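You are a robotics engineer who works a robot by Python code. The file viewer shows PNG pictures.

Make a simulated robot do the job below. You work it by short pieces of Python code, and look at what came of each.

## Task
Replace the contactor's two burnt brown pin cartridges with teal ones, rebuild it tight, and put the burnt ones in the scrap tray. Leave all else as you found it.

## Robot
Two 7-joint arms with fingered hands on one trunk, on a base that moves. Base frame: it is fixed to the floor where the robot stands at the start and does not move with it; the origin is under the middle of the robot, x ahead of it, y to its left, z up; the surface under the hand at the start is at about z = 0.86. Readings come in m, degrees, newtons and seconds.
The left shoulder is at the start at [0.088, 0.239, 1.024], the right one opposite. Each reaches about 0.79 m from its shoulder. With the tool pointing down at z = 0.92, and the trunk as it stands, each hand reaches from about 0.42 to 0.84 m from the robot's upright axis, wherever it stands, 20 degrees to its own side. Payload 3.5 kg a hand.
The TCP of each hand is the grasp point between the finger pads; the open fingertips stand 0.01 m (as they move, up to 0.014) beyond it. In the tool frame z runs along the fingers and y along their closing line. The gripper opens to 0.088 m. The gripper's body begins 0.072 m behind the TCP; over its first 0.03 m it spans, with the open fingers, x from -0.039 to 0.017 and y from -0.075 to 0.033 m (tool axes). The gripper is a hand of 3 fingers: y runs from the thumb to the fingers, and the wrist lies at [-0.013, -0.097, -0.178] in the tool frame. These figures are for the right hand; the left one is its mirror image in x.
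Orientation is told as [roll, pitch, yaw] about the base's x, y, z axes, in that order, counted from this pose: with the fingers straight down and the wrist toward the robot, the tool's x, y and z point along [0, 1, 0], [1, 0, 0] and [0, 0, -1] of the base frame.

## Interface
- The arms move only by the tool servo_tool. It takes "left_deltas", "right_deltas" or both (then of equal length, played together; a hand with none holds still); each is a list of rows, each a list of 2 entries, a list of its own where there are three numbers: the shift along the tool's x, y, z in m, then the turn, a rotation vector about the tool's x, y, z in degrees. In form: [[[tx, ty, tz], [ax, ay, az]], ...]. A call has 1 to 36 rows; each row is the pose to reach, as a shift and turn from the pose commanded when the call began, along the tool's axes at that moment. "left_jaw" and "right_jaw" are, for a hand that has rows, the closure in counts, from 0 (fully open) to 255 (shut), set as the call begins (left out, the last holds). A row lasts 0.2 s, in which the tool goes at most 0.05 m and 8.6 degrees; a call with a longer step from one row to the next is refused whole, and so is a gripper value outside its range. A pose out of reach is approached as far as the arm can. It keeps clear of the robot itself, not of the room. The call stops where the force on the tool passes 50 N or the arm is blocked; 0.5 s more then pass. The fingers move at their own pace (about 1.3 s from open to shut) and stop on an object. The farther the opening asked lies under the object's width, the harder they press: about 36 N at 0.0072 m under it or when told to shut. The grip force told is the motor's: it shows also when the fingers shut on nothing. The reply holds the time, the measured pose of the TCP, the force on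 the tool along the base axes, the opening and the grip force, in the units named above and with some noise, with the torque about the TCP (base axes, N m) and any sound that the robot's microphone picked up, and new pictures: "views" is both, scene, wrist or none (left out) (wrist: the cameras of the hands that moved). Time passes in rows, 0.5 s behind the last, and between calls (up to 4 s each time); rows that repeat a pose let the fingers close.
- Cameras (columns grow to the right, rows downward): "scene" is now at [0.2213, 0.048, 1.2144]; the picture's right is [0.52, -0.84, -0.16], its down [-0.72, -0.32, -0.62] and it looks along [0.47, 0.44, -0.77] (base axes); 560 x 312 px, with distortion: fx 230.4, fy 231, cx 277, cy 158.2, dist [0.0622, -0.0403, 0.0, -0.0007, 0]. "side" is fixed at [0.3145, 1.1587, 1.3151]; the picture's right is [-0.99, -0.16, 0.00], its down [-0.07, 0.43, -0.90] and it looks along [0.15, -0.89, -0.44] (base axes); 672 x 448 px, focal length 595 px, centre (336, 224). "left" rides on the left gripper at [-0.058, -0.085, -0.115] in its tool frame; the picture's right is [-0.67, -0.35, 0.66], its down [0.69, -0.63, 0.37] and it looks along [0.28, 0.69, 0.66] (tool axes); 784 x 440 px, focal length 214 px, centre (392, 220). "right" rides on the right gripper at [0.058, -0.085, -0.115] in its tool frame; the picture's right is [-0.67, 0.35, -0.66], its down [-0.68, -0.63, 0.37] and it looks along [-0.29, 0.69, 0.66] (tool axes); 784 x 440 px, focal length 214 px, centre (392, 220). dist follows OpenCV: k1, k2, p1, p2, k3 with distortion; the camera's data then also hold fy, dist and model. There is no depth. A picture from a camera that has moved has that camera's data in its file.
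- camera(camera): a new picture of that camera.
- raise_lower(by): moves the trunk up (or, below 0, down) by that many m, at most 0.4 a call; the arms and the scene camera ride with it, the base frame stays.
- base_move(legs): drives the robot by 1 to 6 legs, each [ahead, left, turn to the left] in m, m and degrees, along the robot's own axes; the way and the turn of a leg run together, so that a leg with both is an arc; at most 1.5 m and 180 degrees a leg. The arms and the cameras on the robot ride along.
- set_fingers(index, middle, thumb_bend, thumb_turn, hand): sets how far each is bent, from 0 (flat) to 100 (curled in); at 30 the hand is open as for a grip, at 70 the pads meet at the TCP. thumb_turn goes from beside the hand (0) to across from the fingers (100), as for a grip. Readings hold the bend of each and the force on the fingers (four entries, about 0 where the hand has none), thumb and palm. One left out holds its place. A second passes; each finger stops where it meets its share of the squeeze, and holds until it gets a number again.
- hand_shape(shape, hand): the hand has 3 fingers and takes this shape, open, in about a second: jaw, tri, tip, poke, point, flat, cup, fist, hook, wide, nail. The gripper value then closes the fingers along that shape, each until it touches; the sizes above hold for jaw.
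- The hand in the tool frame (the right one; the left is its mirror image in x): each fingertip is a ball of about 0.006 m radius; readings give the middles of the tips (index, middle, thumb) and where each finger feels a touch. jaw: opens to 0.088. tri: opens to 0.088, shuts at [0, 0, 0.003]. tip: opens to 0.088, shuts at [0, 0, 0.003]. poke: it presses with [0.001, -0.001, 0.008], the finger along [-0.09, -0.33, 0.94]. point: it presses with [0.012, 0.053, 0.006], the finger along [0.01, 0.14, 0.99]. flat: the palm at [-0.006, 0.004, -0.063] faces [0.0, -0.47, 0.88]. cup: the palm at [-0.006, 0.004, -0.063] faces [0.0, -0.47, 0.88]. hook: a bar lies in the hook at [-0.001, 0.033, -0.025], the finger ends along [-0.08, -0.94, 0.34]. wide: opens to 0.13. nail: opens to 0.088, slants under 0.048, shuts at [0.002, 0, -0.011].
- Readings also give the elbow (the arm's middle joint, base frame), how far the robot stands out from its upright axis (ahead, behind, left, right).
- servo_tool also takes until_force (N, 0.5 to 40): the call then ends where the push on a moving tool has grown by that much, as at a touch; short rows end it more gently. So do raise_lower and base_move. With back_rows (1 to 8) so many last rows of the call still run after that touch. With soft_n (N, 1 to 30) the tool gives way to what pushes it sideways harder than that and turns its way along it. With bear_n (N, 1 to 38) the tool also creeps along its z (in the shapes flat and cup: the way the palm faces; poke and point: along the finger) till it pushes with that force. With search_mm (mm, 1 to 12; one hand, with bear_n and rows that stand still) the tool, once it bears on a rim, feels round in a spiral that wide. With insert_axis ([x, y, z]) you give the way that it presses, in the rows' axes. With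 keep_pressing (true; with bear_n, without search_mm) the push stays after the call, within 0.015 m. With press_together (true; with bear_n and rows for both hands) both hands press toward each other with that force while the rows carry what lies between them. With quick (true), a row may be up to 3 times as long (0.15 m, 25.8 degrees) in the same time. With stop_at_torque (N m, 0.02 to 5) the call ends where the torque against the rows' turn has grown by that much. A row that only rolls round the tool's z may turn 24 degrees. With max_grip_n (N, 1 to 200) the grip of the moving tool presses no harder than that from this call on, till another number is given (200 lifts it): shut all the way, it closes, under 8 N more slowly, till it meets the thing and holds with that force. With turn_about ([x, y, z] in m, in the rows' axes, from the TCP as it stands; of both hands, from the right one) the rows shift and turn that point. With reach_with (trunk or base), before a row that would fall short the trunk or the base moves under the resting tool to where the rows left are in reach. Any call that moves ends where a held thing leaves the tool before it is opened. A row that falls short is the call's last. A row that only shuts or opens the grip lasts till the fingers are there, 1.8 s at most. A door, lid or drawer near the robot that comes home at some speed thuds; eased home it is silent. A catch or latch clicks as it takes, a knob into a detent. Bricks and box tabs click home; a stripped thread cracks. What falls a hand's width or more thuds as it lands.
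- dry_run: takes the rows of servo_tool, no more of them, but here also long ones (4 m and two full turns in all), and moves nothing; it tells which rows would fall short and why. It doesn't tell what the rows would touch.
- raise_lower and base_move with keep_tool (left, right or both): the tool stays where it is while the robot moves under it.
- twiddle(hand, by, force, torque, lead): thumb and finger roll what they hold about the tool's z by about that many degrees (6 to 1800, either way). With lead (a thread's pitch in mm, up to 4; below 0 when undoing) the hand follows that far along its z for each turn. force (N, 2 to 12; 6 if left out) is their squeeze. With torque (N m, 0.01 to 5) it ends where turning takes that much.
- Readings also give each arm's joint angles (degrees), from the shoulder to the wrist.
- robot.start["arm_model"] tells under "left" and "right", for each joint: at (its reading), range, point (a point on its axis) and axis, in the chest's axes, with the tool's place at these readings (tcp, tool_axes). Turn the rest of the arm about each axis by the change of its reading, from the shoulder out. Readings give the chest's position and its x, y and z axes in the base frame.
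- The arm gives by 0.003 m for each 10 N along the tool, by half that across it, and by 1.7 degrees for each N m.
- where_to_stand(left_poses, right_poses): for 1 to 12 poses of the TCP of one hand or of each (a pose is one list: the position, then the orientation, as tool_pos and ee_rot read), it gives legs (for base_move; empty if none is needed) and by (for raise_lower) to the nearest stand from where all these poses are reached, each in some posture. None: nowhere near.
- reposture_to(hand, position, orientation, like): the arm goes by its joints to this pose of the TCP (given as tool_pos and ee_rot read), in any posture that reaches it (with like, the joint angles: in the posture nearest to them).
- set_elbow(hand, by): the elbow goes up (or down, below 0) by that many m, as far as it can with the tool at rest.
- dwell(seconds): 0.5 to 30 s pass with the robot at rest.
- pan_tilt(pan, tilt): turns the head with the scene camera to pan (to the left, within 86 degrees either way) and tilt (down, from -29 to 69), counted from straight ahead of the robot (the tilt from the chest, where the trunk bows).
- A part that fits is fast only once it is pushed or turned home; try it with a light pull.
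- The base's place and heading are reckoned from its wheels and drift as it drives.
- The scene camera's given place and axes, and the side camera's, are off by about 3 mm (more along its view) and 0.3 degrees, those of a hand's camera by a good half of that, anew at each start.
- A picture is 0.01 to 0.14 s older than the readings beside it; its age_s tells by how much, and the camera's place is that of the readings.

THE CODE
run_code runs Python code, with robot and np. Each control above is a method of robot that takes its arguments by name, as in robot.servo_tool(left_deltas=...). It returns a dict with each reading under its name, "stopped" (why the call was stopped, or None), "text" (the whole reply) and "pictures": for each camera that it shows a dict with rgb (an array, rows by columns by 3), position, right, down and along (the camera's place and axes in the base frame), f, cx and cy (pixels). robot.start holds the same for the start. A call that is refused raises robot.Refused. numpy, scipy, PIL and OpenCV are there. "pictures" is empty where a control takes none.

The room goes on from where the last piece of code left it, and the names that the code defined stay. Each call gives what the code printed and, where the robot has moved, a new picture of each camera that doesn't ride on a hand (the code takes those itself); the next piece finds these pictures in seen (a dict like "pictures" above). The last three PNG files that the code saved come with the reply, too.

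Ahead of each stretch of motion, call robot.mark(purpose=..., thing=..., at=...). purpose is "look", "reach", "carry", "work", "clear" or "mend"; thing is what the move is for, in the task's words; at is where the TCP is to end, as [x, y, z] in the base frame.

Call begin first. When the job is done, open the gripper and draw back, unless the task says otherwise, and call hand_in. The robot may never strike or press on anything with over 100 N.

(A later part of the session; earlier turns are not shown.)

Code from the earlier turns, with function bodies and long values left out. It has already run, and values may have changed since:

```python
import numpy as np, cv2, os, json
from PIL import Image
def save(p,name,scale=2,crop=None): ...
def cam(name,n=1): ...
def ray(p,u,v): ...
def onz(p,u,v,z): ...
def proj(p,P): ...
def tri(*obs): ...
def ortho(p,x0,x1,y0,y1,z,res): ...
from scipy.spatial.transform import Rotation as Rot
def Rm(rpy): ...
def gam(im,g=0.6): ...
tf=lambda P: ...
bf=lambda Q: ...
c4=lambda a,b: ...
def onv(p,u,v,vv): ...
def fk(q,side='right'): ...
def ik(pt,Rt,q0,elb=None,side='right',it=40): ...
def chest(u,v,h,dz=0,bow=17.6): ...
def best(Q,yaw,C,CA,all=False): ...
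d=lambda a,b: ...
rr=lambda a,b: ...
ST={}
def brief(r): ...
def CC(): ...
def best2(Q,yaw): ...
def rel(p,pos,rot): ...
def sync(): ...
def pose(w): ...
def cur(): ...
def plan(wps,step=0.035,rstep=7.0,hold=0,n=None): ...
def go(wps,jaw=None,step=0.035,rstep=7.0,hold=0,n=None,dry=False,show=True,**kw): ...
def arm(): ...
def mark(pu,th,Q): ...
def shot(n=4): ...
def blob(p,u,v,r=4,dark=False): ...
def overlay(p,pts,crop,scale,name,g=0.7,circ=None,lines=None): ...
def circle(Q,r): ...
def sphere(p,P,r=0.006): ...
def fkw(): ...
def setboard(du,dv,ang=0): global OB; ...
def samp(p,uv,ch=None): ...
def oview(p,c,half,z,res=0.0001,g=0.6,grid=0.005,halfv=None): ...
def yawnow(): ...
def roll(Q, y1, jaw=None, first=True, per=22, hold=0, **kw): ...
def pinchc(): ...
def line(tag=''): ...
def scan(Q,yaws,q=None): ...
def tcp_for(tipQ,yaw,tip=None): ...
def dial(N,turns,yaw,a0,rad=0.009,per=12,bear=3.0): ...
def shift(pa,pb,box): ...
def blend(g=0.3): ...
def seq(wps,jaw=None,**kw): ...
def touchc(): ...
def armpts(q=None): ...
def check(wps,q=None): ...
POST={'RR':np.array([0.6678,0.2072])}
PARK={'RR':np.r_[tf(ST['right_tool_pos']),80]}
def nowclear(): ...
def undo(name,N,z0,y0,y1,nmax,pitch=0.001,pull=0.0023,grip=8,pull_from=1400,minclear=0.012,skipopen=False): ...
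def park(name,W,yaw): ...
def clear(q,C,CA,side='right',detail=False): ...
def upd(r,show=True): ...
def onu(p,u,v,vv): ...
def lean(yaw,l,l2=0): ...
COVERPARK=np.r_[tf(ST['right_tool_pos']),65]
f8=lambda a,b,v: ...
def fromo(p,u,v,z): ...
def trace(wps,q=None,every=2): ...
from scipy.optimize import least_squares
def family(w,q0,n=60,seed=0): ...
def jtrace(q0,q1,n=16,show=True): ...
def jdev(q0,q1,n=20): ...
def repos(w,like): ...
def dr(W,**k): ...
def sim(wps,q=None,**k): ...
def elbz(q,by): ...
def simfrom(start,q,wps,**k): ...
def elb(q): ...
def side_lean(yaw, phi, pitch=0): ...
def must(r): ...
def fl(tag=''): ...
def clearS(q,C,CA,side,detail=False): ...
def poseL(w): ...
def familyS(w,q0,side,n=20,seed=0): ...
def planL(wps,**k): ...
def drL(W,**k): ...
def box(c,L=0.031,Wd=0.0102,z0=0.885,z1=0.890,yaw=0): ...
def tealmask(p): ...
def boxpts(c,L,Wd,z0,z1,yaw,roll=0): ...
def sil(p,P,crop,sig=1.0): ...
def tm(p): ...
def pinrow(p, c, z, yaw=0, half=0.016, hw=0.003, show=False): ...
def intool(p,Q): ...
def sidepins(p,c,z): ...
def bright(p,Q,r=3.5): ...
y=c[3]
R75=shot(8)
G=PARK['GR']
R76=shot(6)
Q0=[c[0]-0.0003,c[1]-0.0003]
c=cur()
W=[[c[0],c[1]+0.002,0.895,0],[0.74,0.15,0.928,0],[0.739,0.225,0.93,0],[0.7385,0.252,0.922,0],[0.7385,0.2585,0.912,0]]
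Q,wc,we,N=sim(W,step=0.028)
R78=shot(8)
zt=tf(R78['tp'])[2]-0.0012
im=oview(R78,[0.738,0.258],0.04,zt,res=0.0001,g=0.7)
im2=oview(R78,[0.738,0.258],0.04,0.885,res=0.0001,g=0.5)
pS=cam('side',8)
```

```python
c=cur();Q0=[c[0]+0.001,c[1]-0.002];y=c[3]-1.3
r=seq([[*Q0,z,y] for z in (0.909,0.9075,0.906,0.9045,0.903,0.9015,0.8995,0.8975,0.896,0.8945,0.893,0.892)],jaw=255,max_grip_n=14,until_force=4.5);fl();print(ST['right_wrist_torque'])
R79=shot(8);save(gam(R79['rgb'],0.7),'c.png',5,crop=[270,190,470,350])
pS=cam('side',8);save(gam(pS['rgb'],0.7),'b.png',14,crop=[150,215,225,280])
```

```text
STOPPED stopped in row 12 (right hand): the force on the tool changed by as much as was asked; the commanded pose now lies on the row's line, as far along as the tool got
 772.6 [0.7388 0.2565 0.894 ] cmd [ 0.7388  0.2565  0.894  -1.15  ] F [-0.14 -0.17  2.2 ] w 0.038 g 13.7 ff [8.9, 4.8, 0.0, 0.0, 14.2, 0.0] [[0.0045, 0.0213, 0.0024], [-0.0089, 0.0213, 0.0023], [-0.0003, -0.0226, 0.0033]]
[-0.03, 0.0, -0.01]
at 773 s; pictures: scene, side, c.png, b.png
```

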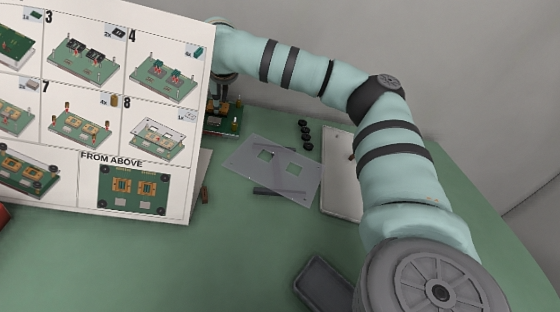

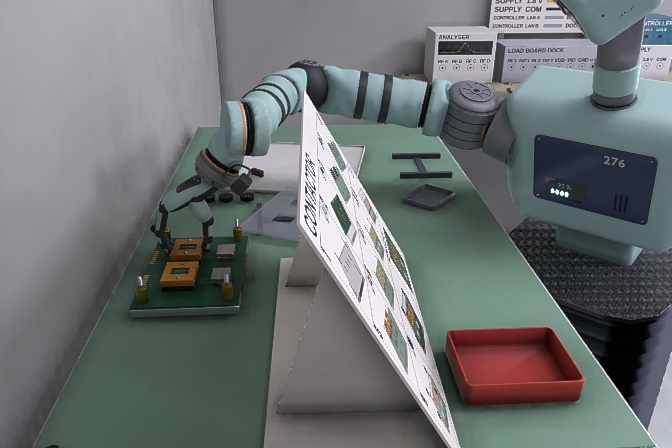

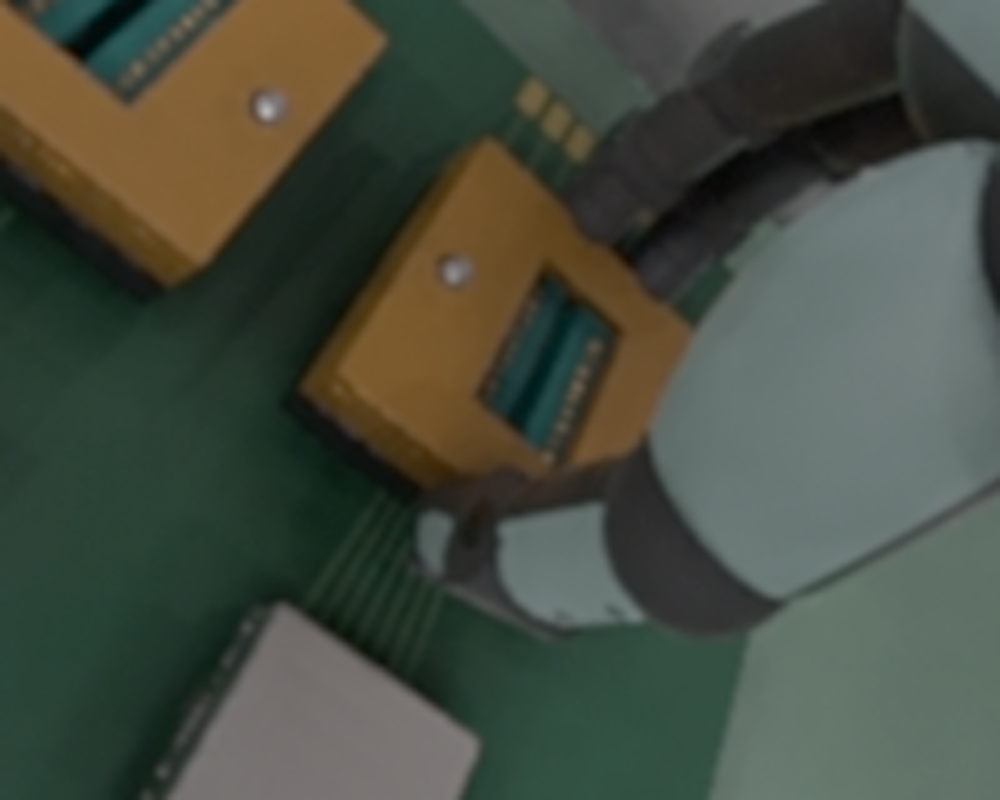

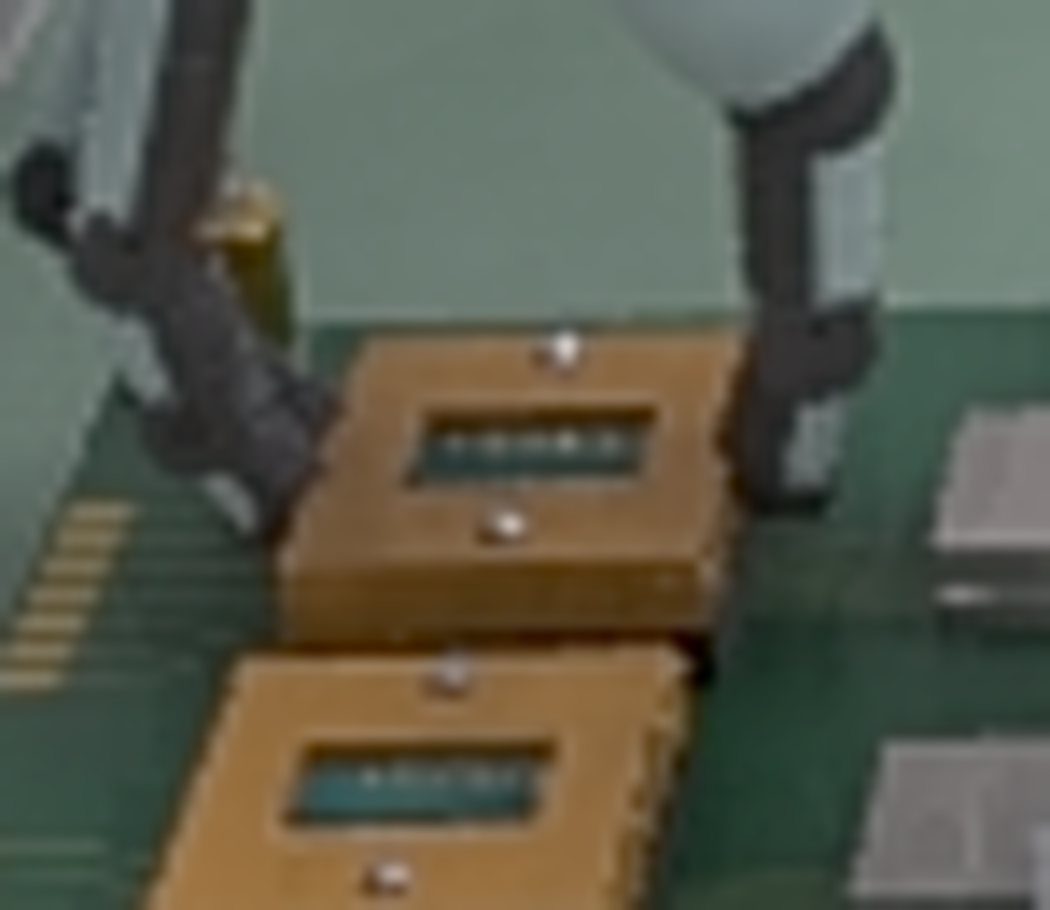

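```python
c=cur();print(COVERPARK)
W=[[0.738,0.255,0.915,0],[0.725,0.20,0.94,8],[0.66,0.13,0.935,35],[0.59,0.098,0.915,60],[0.5787,0.0949,0.894,65]]
Q,wc,we,N=sim(W);print(N,round(wc,3),round(we,3),Q[-1].round(),elb(Q[-1]),dr(W));assert wc>0.02 and we<0.002
Wb=[[0.585,0.10,0.92,65],[0.66,0.16,0.94,78],[0.725,0.27,0.94,90],[0.7326,0.2928,0.925,90]]
Q2,wc,we,N=simfrom(W[-1],Q[-1],Wb);print('then',N,round(wc,3),round(we,3),Q2[:,4].max().round(),Q2[-1].round(),elb(Q2[-1]))
mark('clear','right orange guide',[c[0],c[1],0.915])
must(seq([None,None,[c[0],c[1],c[2]+0.005,c[3]]],jaw=92))
mark('reach','clear cover',[0.5787,0.0949,0.8765])
must(go(W,jaw=104));blend(0.5)
R80=shot(6);save(gam(R80['rgb'],0.8),'c.png',2)
im=oview(R80,[0.58,0.095],0.125,0.8765,res=0.00025,g=0.8,grid=0.01);Image.fromarray(im).save('a.png')
pS=cam('side',8);save(gam(pS['rgb'],0.7),'b.png',8,crop=[120,215,255,325])
```

```text
[ 0.5787  0.0949  0.8765 65.    ]
14 0.035 0.0 [ 93. 135. -85. 131. 121. -45.   8.] [ 0.395 -0.232  1.134] (14, 'every row is in reach')
then 11 0.047 0.0 147.0 [101.  81. -78.  64. 146. -75. -21.] [ 0.551 -0.015  1.084]
t 777.4 uvz [0.5806 0.0946 0.8934] rot -0.4 -0.4 65.0 F [ 0.   0.1 -0.8] tq [-0.01, -0.02, 0.0] w 0.052 g 0.1 ff [0.1, 0.0, 0.0, 0.1, 0.0, 0.0]
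    {"right joints allow a turn about the tool's z of": [90.0, -60.0]}
    q [94.1, 135.7, -85.4, 130.9, 120.8, -45.1, 6.9] elbow [ 0.392 -0.234  1.135] clear upper 0.096 trunk -0.111
at 777 s; pictures: scene, side, c.png, a.png, b.png
```

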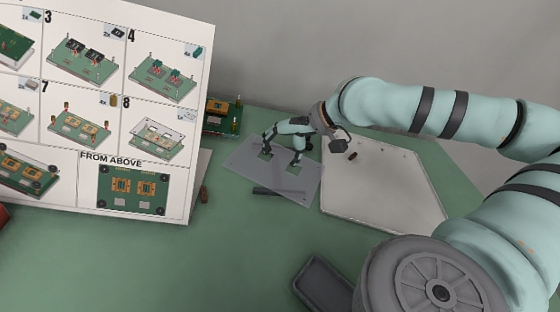

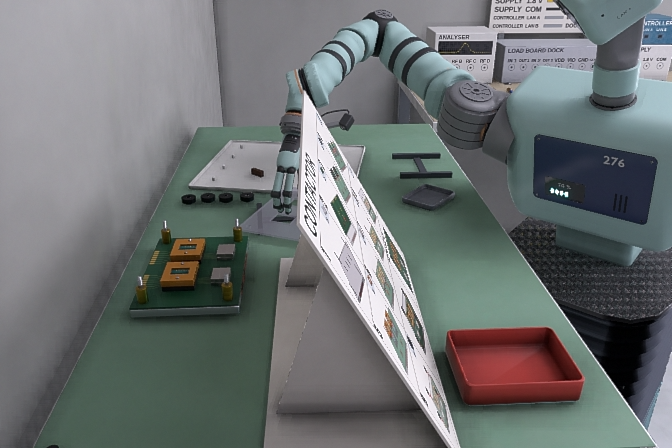

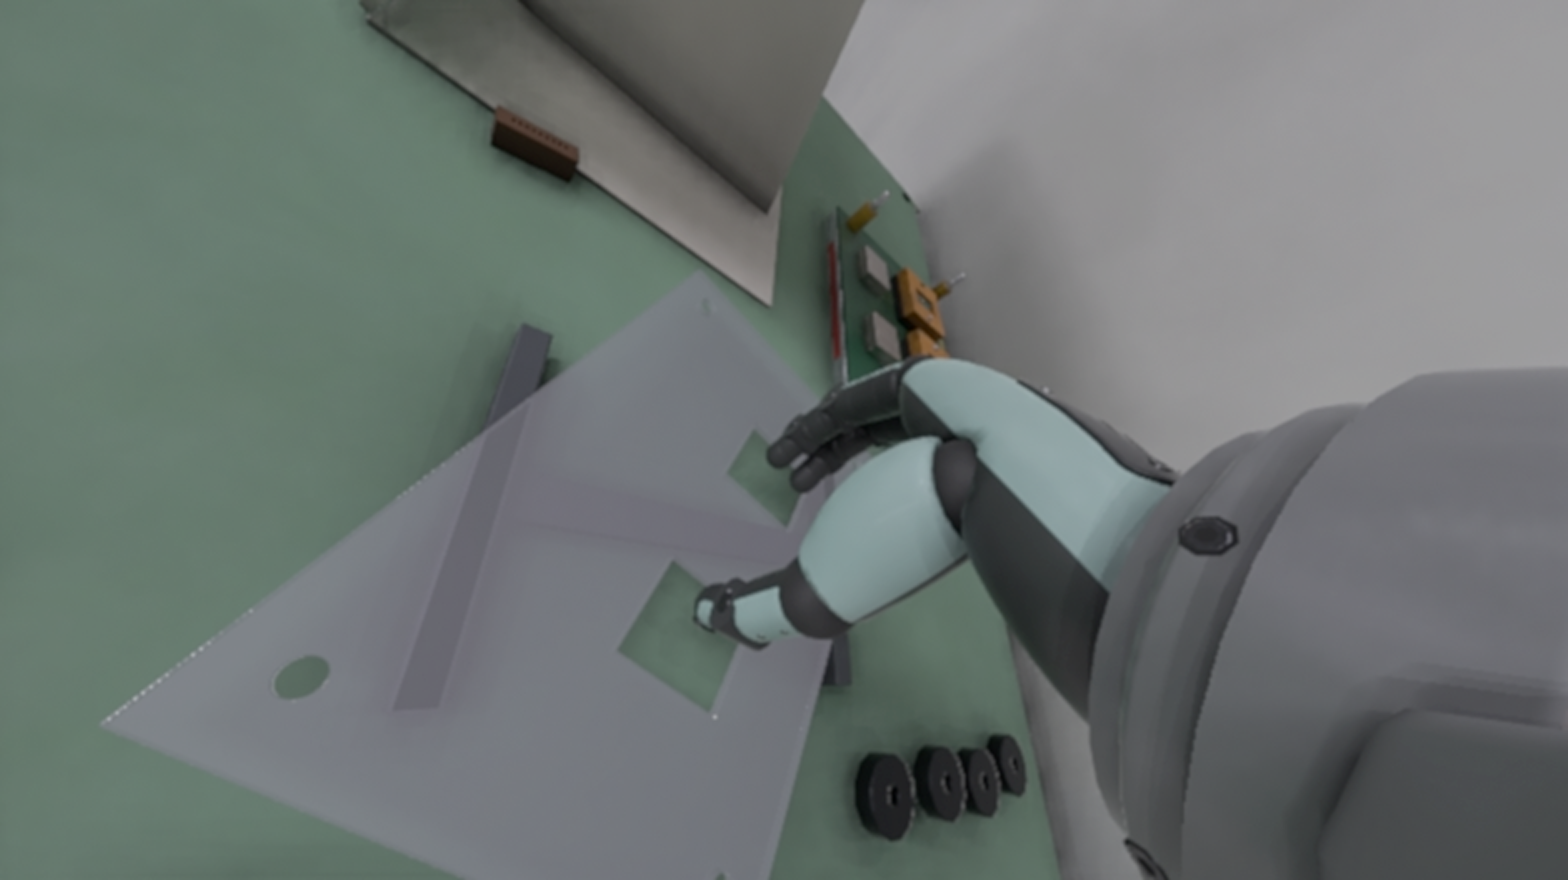

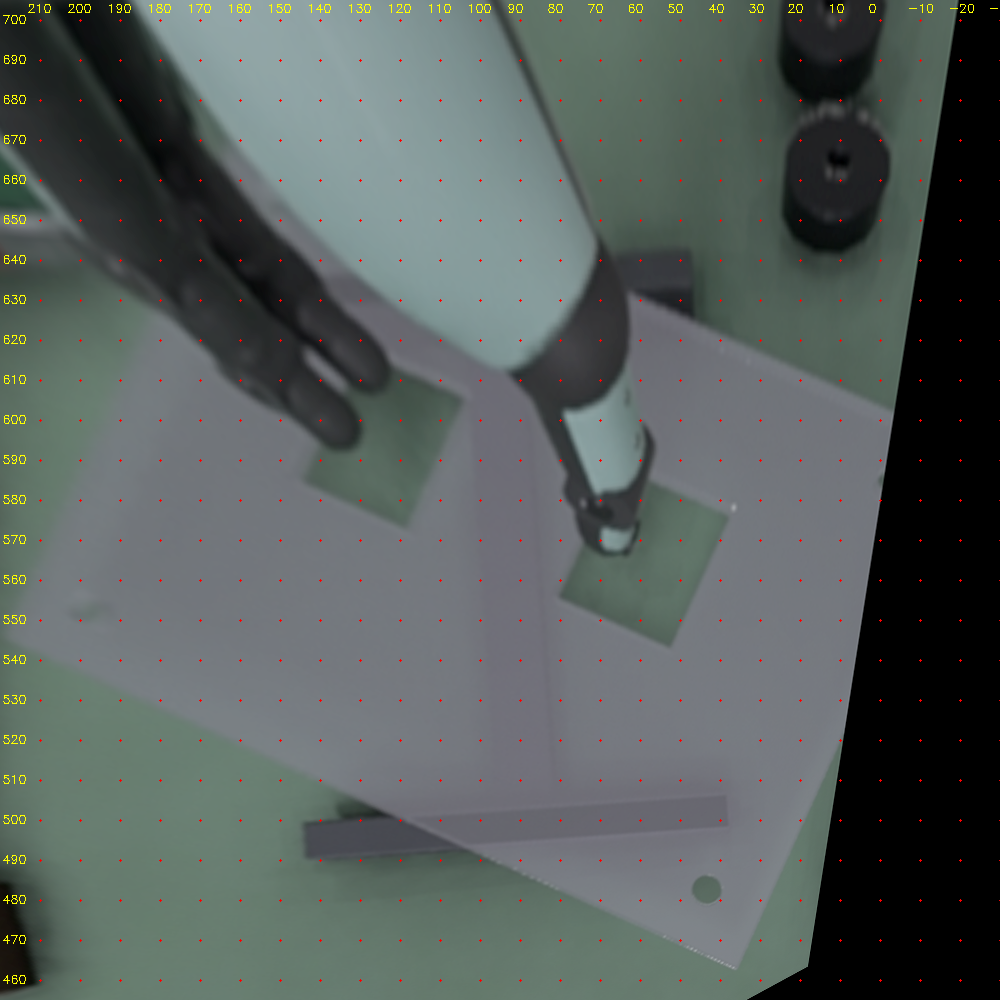

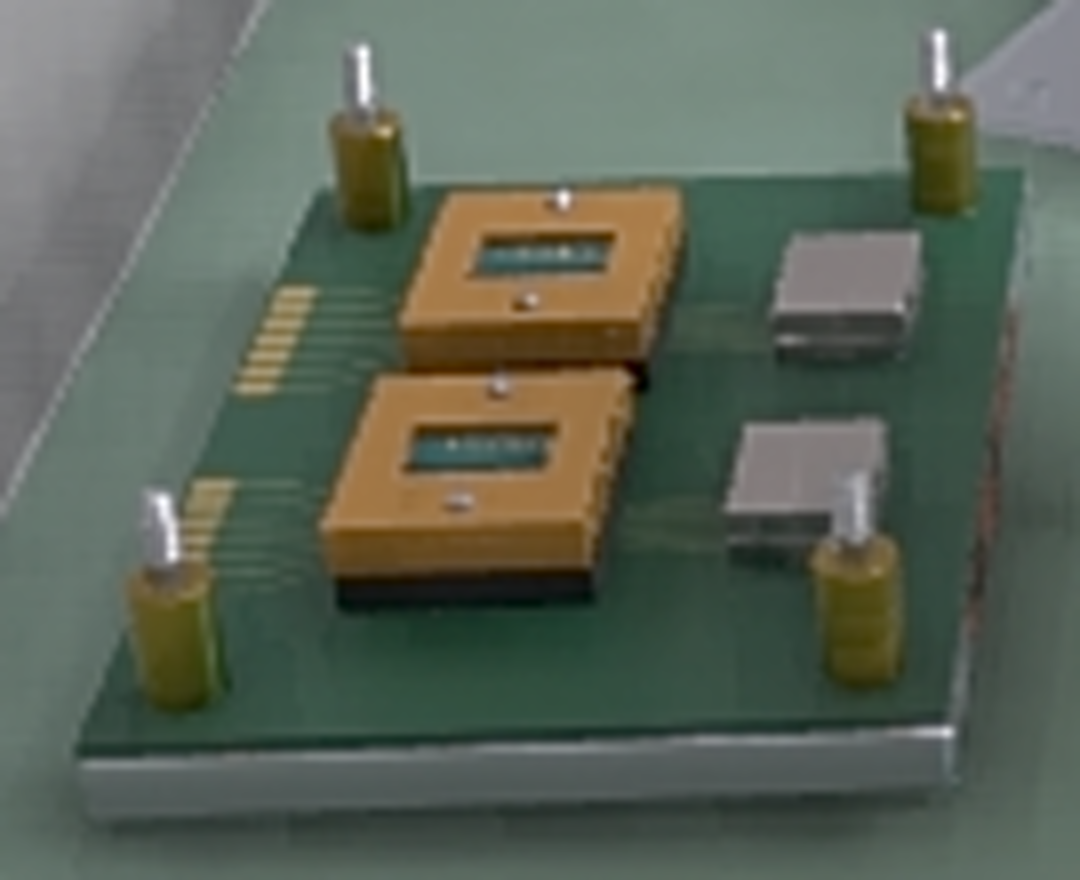

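```python
c=cur();Q0=[c[0]-0.0042,c[1]-0.0014]
r=go([[*Q0,0.886,65.6],[*Q0,0.8765,65.6]],jaw=104,n=6,until_force=2.5);fl()
R81=shot(5);im=oview(R81,[0.577,0.093],0.06,0.8762,res=0.00014,g=0.8,grid=0.005);Image.fromarray(im).save('a.png')
save(gam(R81['rgb'],0.8),'c.png',4,crop=[270,170,500,380])
```

```text
t 779.0 uvz [0.5751 0.0926 0.877 ] rot 0.2 0.2 65.8 F [ 0.1 -0.6 -0.3] tq [0.0, 0.0, -0.02] w 0.052 g 0.1 ff [0.0, 0.0, 0.0, 0.0, 0.1, 0.0]
    {"right joints allow a turn about the tool's z of": [90.0, -60.0]}
    q [93.0, 135.3, -87.9, 131.7, 118.9, -42.2, 5.2] elbow [ 0.39  -0.233  1.133] clear upper 0.095 trunk -0.111
 779.0 [0.5751 0.0926 0.877 ] cmd [ 0.5754  0.0933  0.8765 65.6   ] F [ 0.06 -0.63 -0.3 ] w 0.052 g 0.1 ff [0.0, 0.0, 0.0, 0.0, 0.1, 0.0] None
at 779 s; pictures: scene, side, a.png, c.png
```

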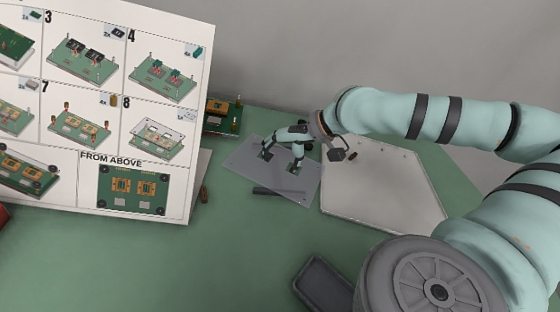

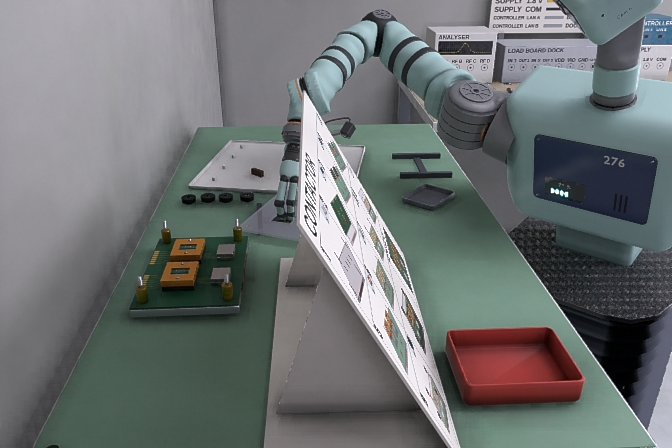

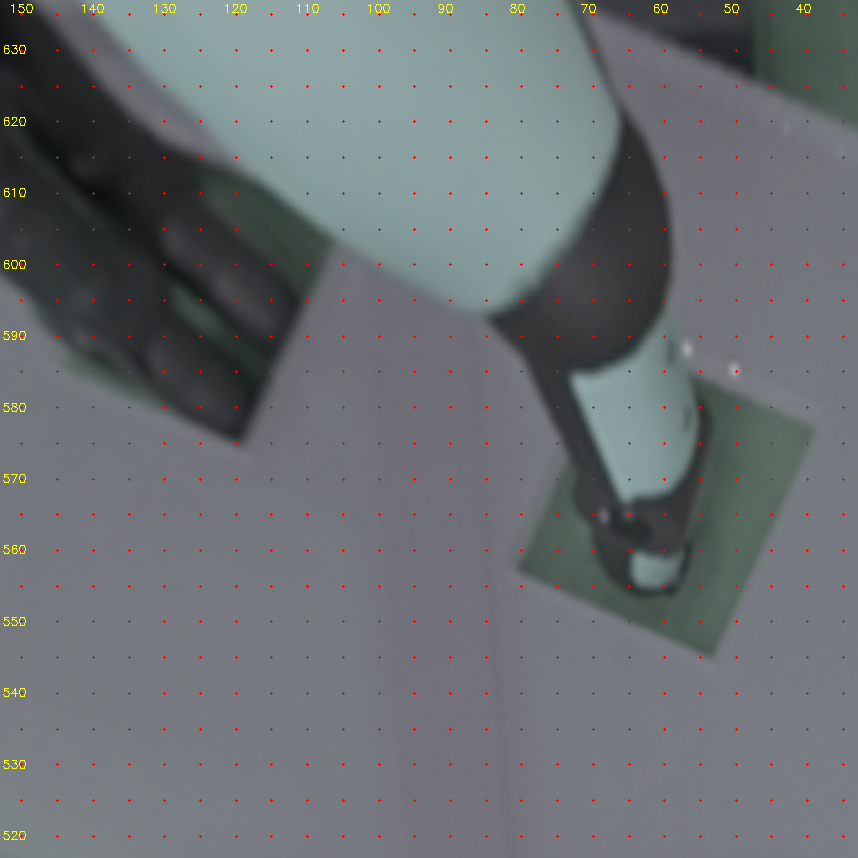

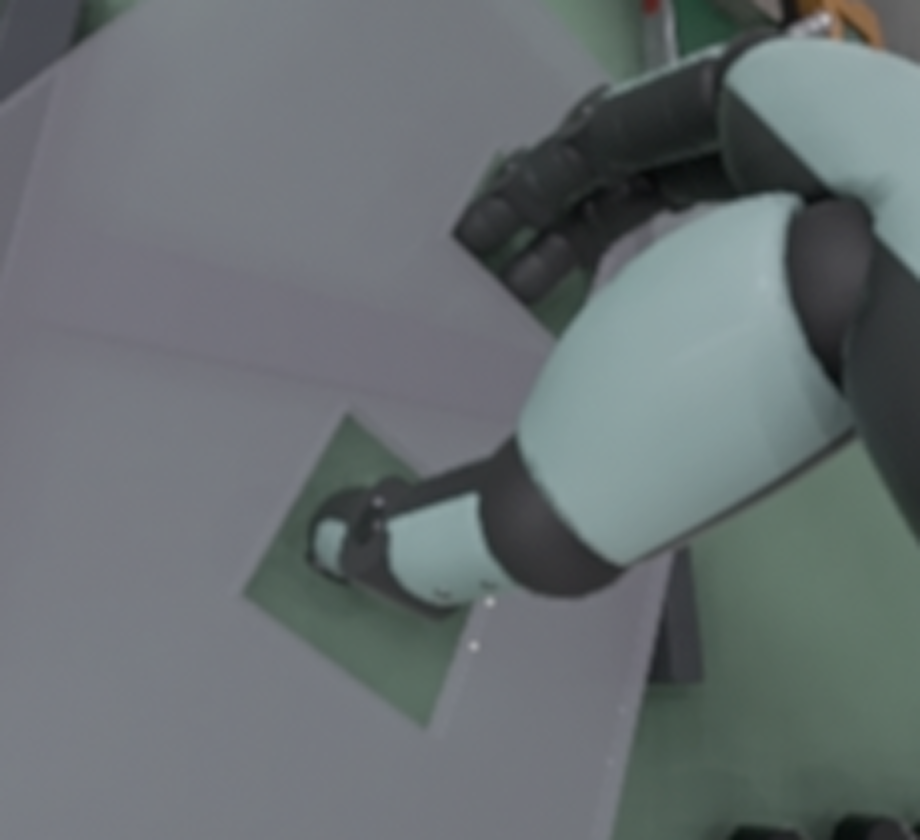

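```python
c=cur();q=[c[0]+0.001,c[1]+0.0023,c[2]+0.0003,c[3]]
must(seq([q],jaw=104));must(seq([None]*3,jaw=255,max_grip_n=26));fl('grip');print(ST['right_fingertips'])
R82=shot(5)
assert 0.028<ST['right_gripper_width']<0.04
mark('carry','clear cover onto the four posts',[0.7312,0.2928,0.904])
must(go([[q[0],q[1],0.895,q[3]],[q[0]+0.008,q[1]+0.002,0.925,q[3]+1]],jaw=255,max_grip_n=26,step=0.015));blend(0.5);fl();print(ST['right_wrist_torque'])
R83=shot(5)
save(np.vstack([gam(R82['rgb'],0.8),gam(R83['rgb'],0.8)]),'c.png',1.6)
```

```text
grip 781.1 [0.5761 0.0955 0.8766] cmd [ 0.5764  0.0956  0.8768 65.6   ] F [0.14 0.12 0.26] w 0.0303 g 26.2 ff [16.3, 9.4, 0.1, 0.0, 24.9, 0.1] [[0.006, 0.0188, 0.0021], [-0.0104, 0.018, 0.0027], [0.0, -0.0212, 0.0026]]
[[0.0075, 0.0215, 0.0026], [-0.0103, 0.022, 0.0032], [-0.0001, -0.024, 0.0027]]
t 782.5 uvz [0.5831 0.0972 0.9265] rot 0.4 -0.1 66.8 F [ 0.3 -0.2 -0.5] tq [0.01, -0.02, -0.02] w 0.0294 g 25.7 ff [16.2, 9.8, 0.0, 0.0, 25.6, 0.1]
    {"right joints allow a turn about the tool's z of": [90.0, -50.0]}
    q [97.1, 135.2, -81.0, 127.2, 129.8, -54.2, 5.6] elbow [ 0.394 -0.235  1.131] clear upper 0.096 trunk -0.111
 782.5 [0.5831 0.0972 0.9265] cmd [ 0.5838  0.0974  0.9258 66.6876] F [ 0.27 -0.16 -0.5 ] w 0.0294 g 25.7 ff [16.2, 9.8, 0.0, 0.0, 25.6, 0.1] [[0.0075, 0.0188, 0.0033], [-0.0099, 0.0185, 0.0026], [0.0, -0.0205, 0.003]]
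[0.01, -0.02, -0.02]
at 782 s; pictures: scene, side, c.png
```

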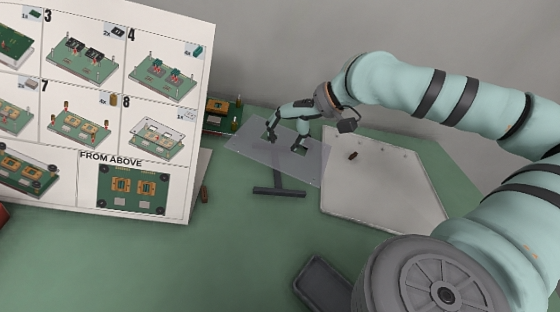

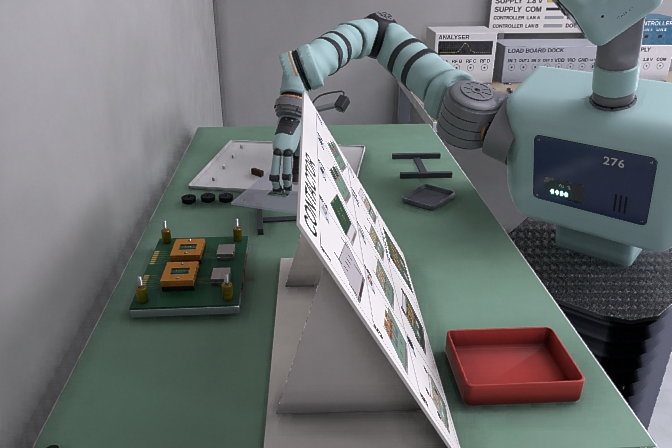

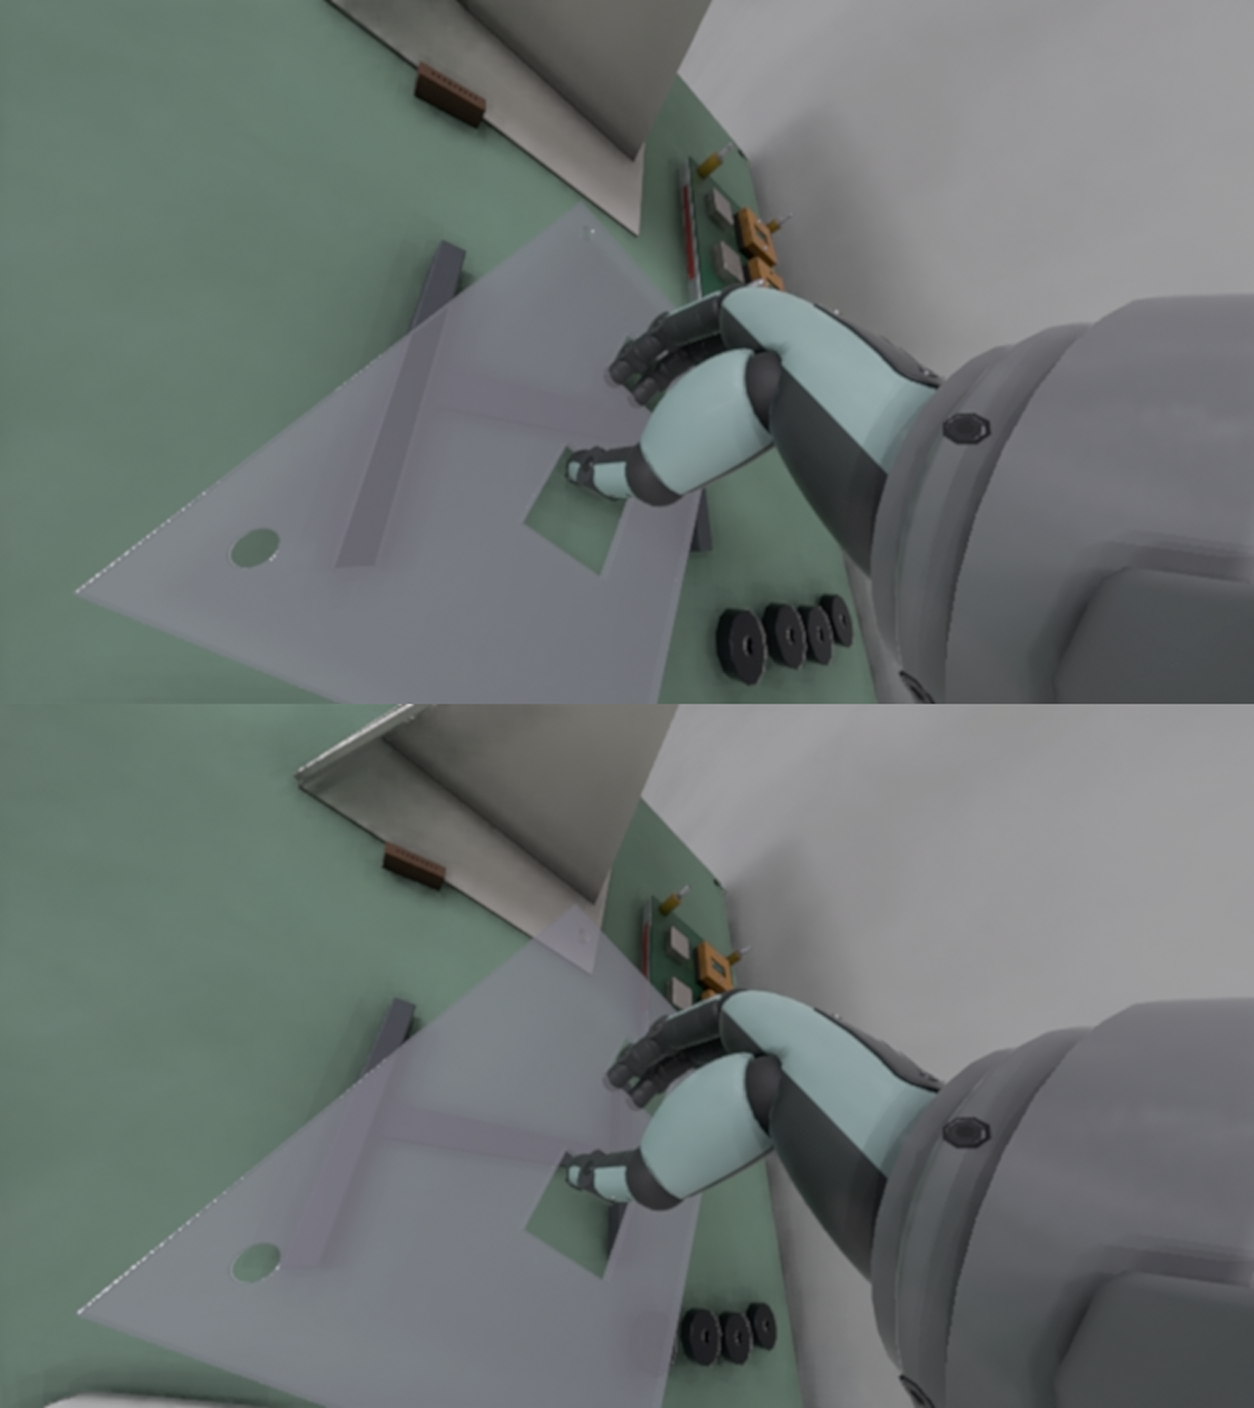

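```python
W=[[0.65,0.125,0.937,75],[0.718,0.205,0.938,86],[0.7312,0.2928,0.929,89]]
Q,wc,we,N=sim(W,step=0.026);print(N,round(wc,3),round(we,3),Q[-1].round(),dr(W,step=0.026));assert wc>0.02 and we<0.002
must(go(W,jaw=255,max_grip_n=26,step=0.026));blend(0.5);fl()
R84=shot(8);save(gam(R84['rgb'],0.7),'c.png',2)
pS=cam('side',8);save(gam(pS['rgb'],0.7),'b.png',8,crop=[110,195,260,325])
```

```text
13 0.049 0.0 [104.  82. -82.  65. 147. -74. -20.] (13, 'every row is in reach')
t 785.6 uvz [0.7309 0.2935 0.9263] rot 0.1 0.0 88.7 F [ 0.4  0.1 -1.5] tq [-0.02, 0.01, 0.01] w 0.0294 g 25.6 ff [16.7, 8.1, 0.0, 0.0, 24.7, 0.0]
    {"right joints allow a turn about the tool's z of": [160.0, -30.0]}
    q [102.7, 82.6, -81.2, 66.4, 146.1, -73.1, -19.9] elbow [ 0.549 -0.021  1.091] clear disc 0.052 trunk -0.111
 785.6 [0.7309 0.2935 0.9263] cmd [ 0.7311  0.2932  0.9276 88.8775] F [ 0.43  0.11 -1.5 ] w 0.0294 g 25.6 ff [16.7, 8.1, 0.0, 0.0, 24.7, 0.0] [[0.0036, 0.0188, 0.0032], [-0.0091, 0.0182, 0.0026], [0.0037, -0.0213, 0.0034]]
at 786 s; pictures: scene, side, c.png, b.png
```

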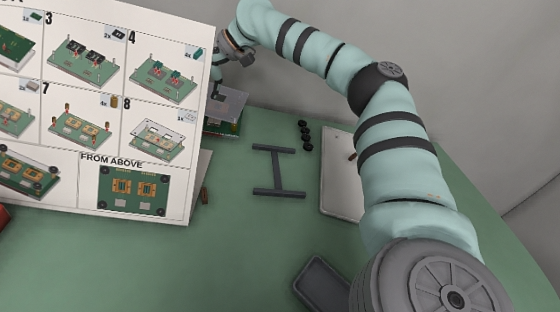

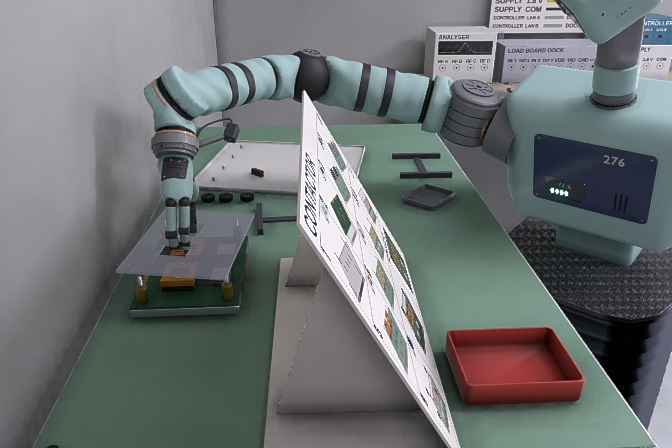

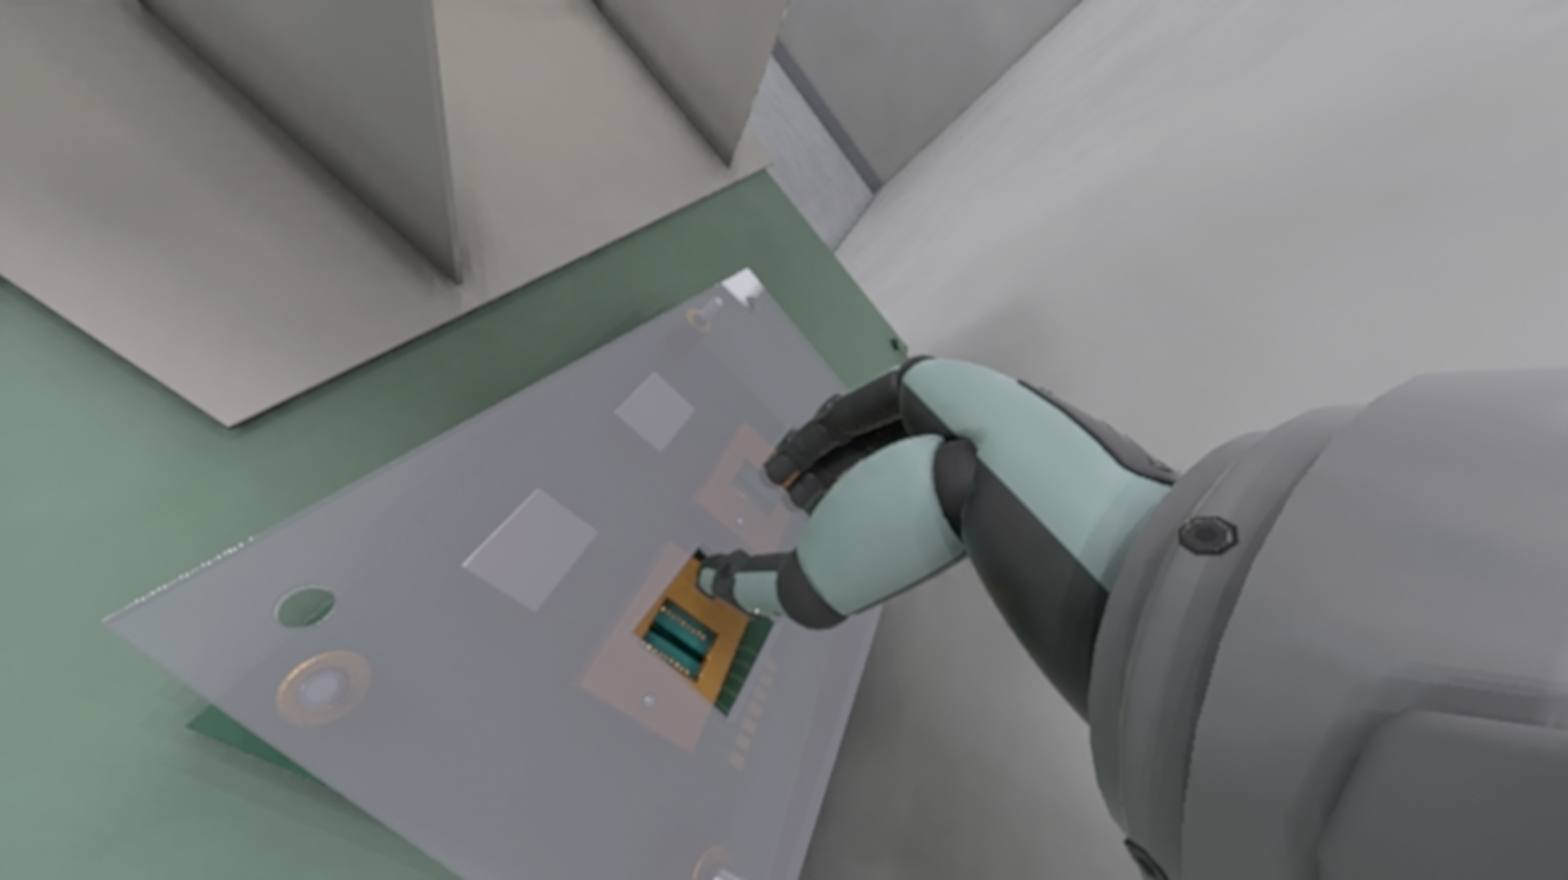

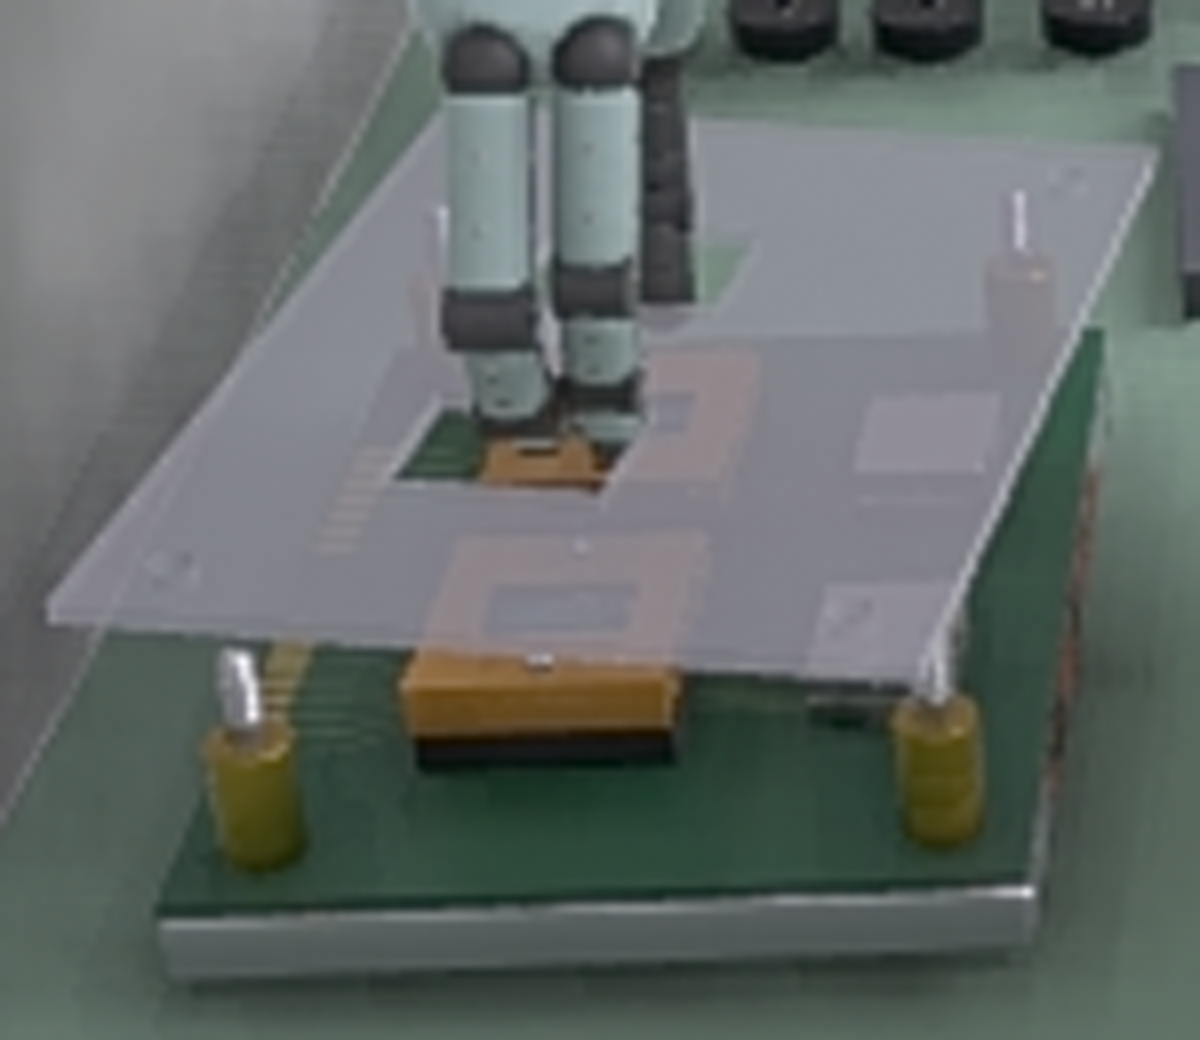

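```python
print(POST)
PC=np.mean([POST[k][:2] for k in POST],0);print(PC)
HU,HV=0.056,0.085
CM={'cRR':(-0.072,-0.1005),'cLR':(-0.072,0.1005),'cLW':(0.072,0.1005),'cRW':(0.072,-0.1005),'hRR':(-HU,-HV),'hLR':(-HU,HV),'hLW':(HU,HV),'hRW':(HU,-HV),
    'wRR':(-0.005,-0.051),'wRW':(0.032,-0.051),'wLW':(0.032,0.051),'wLR':(-0.005,0.051)}
def coverpts(x,keys):
    R=Rot.from_euler('zyx',[x[3],x[5],x[4]],degrees=True).as_matrix()
    return np.array([R@np.array([*CM[k],0.0])+x[:3] for k in keys])
def fitcover(ph,oh,ps,os_,soff,x0):
    def f(x):
        e=[(proj(ph,bf(coverpts(x,oh)))-np.array(list(oh.values()))).ravel()]
        if os_: e.append((proj(ps,bf(coverpts(x,os_)))+soff-np.array(list(os_.values()))).ravel()*1.5)
        return np.concatenate(e)
    s=least_squares(f,x0,x_scale=[.001]*3+[1]*3);return s.x,s.fun.round(1)
def drawcover(p,x,off,crop,sc,name,g=0.7,extra=[]):
    q=dict(p);q['cx']=p['cx']+off[0];q['cy']=p['cy']+off[1]
    Ls=[bf(coverpts(x,['cRR','cLR','cLW','cRW','cRR']))]
    overlay(q,list(bf(coverpts(x,['hRR','hLR','hLW','hRW','wRR','wRW','wLW','wLR'])))+[bf(e) for e in extra],crop,sc,name,g=g,lines=Ls)
S=lambda x,y:(110+x/8,195+y/8);H=lambda x,y:(x/2,y/2)
for k,px in (('RR',S(1020,194)),('RW',S(440,207)),('LW',S(233,652))): print(k,np.array(px)-proj(pS,bf([*POST[k][:2],0.9145])))
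soff=np.mean([np.array(px)-proj(pS,bf([*POST[k][:2],0.9145])) for k,px in (('RR',S(1020,194)),('RW',S(440,207)),('LW',S(233,652)))],0)
oh={'cRR':H(104,620),'hRR':H(305,607),'cLR':H(748,267),'wRR':H(635,635),'wRW':H(729,716)}
os_={'cLW':S(46,602),'cRR':S(1157,148),'hLW':S(172,566),'hLR':S(848,612),'hRR':S(1068,180),'wLW':S(390,480)}
x,e=fitcover(R84,oh,pS,os_,soff,[0.723,0.293,0.926,-8,0,0]);print(x.round(4),e)
print('post RR from hand cam',tf(onz(R84,*H(322,688),0.9145)),tf(onz(R84,*H(323,689),0.8998)),'LR',tf(onz(R84,*H(699,321),0.8998)))
drawcover(R84,x,(0,0),[30,110,460,440],3,'c.png');drawcover(pS,x,soff,[110,195,260,325],8,'b.png')
```

```text
{'RR': array([0.6678, 0.2072]), 'RW': array([0.7797, 0.2078]), 'LR': array([0.6673, 0.3772]), 'LW': array([0.7792, 0.3778])}
[0.7235 0.2925]
RR [0.4467 1.2151]
RW [0.0833 0.8574]
LW [-0.2724  0.4916]
[ 0.7243  0.2929  0.9241 -7.2745  0.5939 -2.3167] [-2.2  1.4  2.7  0.2 -2.1 -0.  -1.9 -3.9 -1.3 -1.3 -2.9  0.3  0.2  0.9 -1.3 -0.5 -1.1 -0.3 -1.2 -0.  -1.9 -0.7]
post RR from hand cam [0.6695 0.2067 0.9145] [0.6694 0.2062 0.8998] LR [0.6685 0.3765 0.8998]
at 786 s; pictures: c.png, b.png
```

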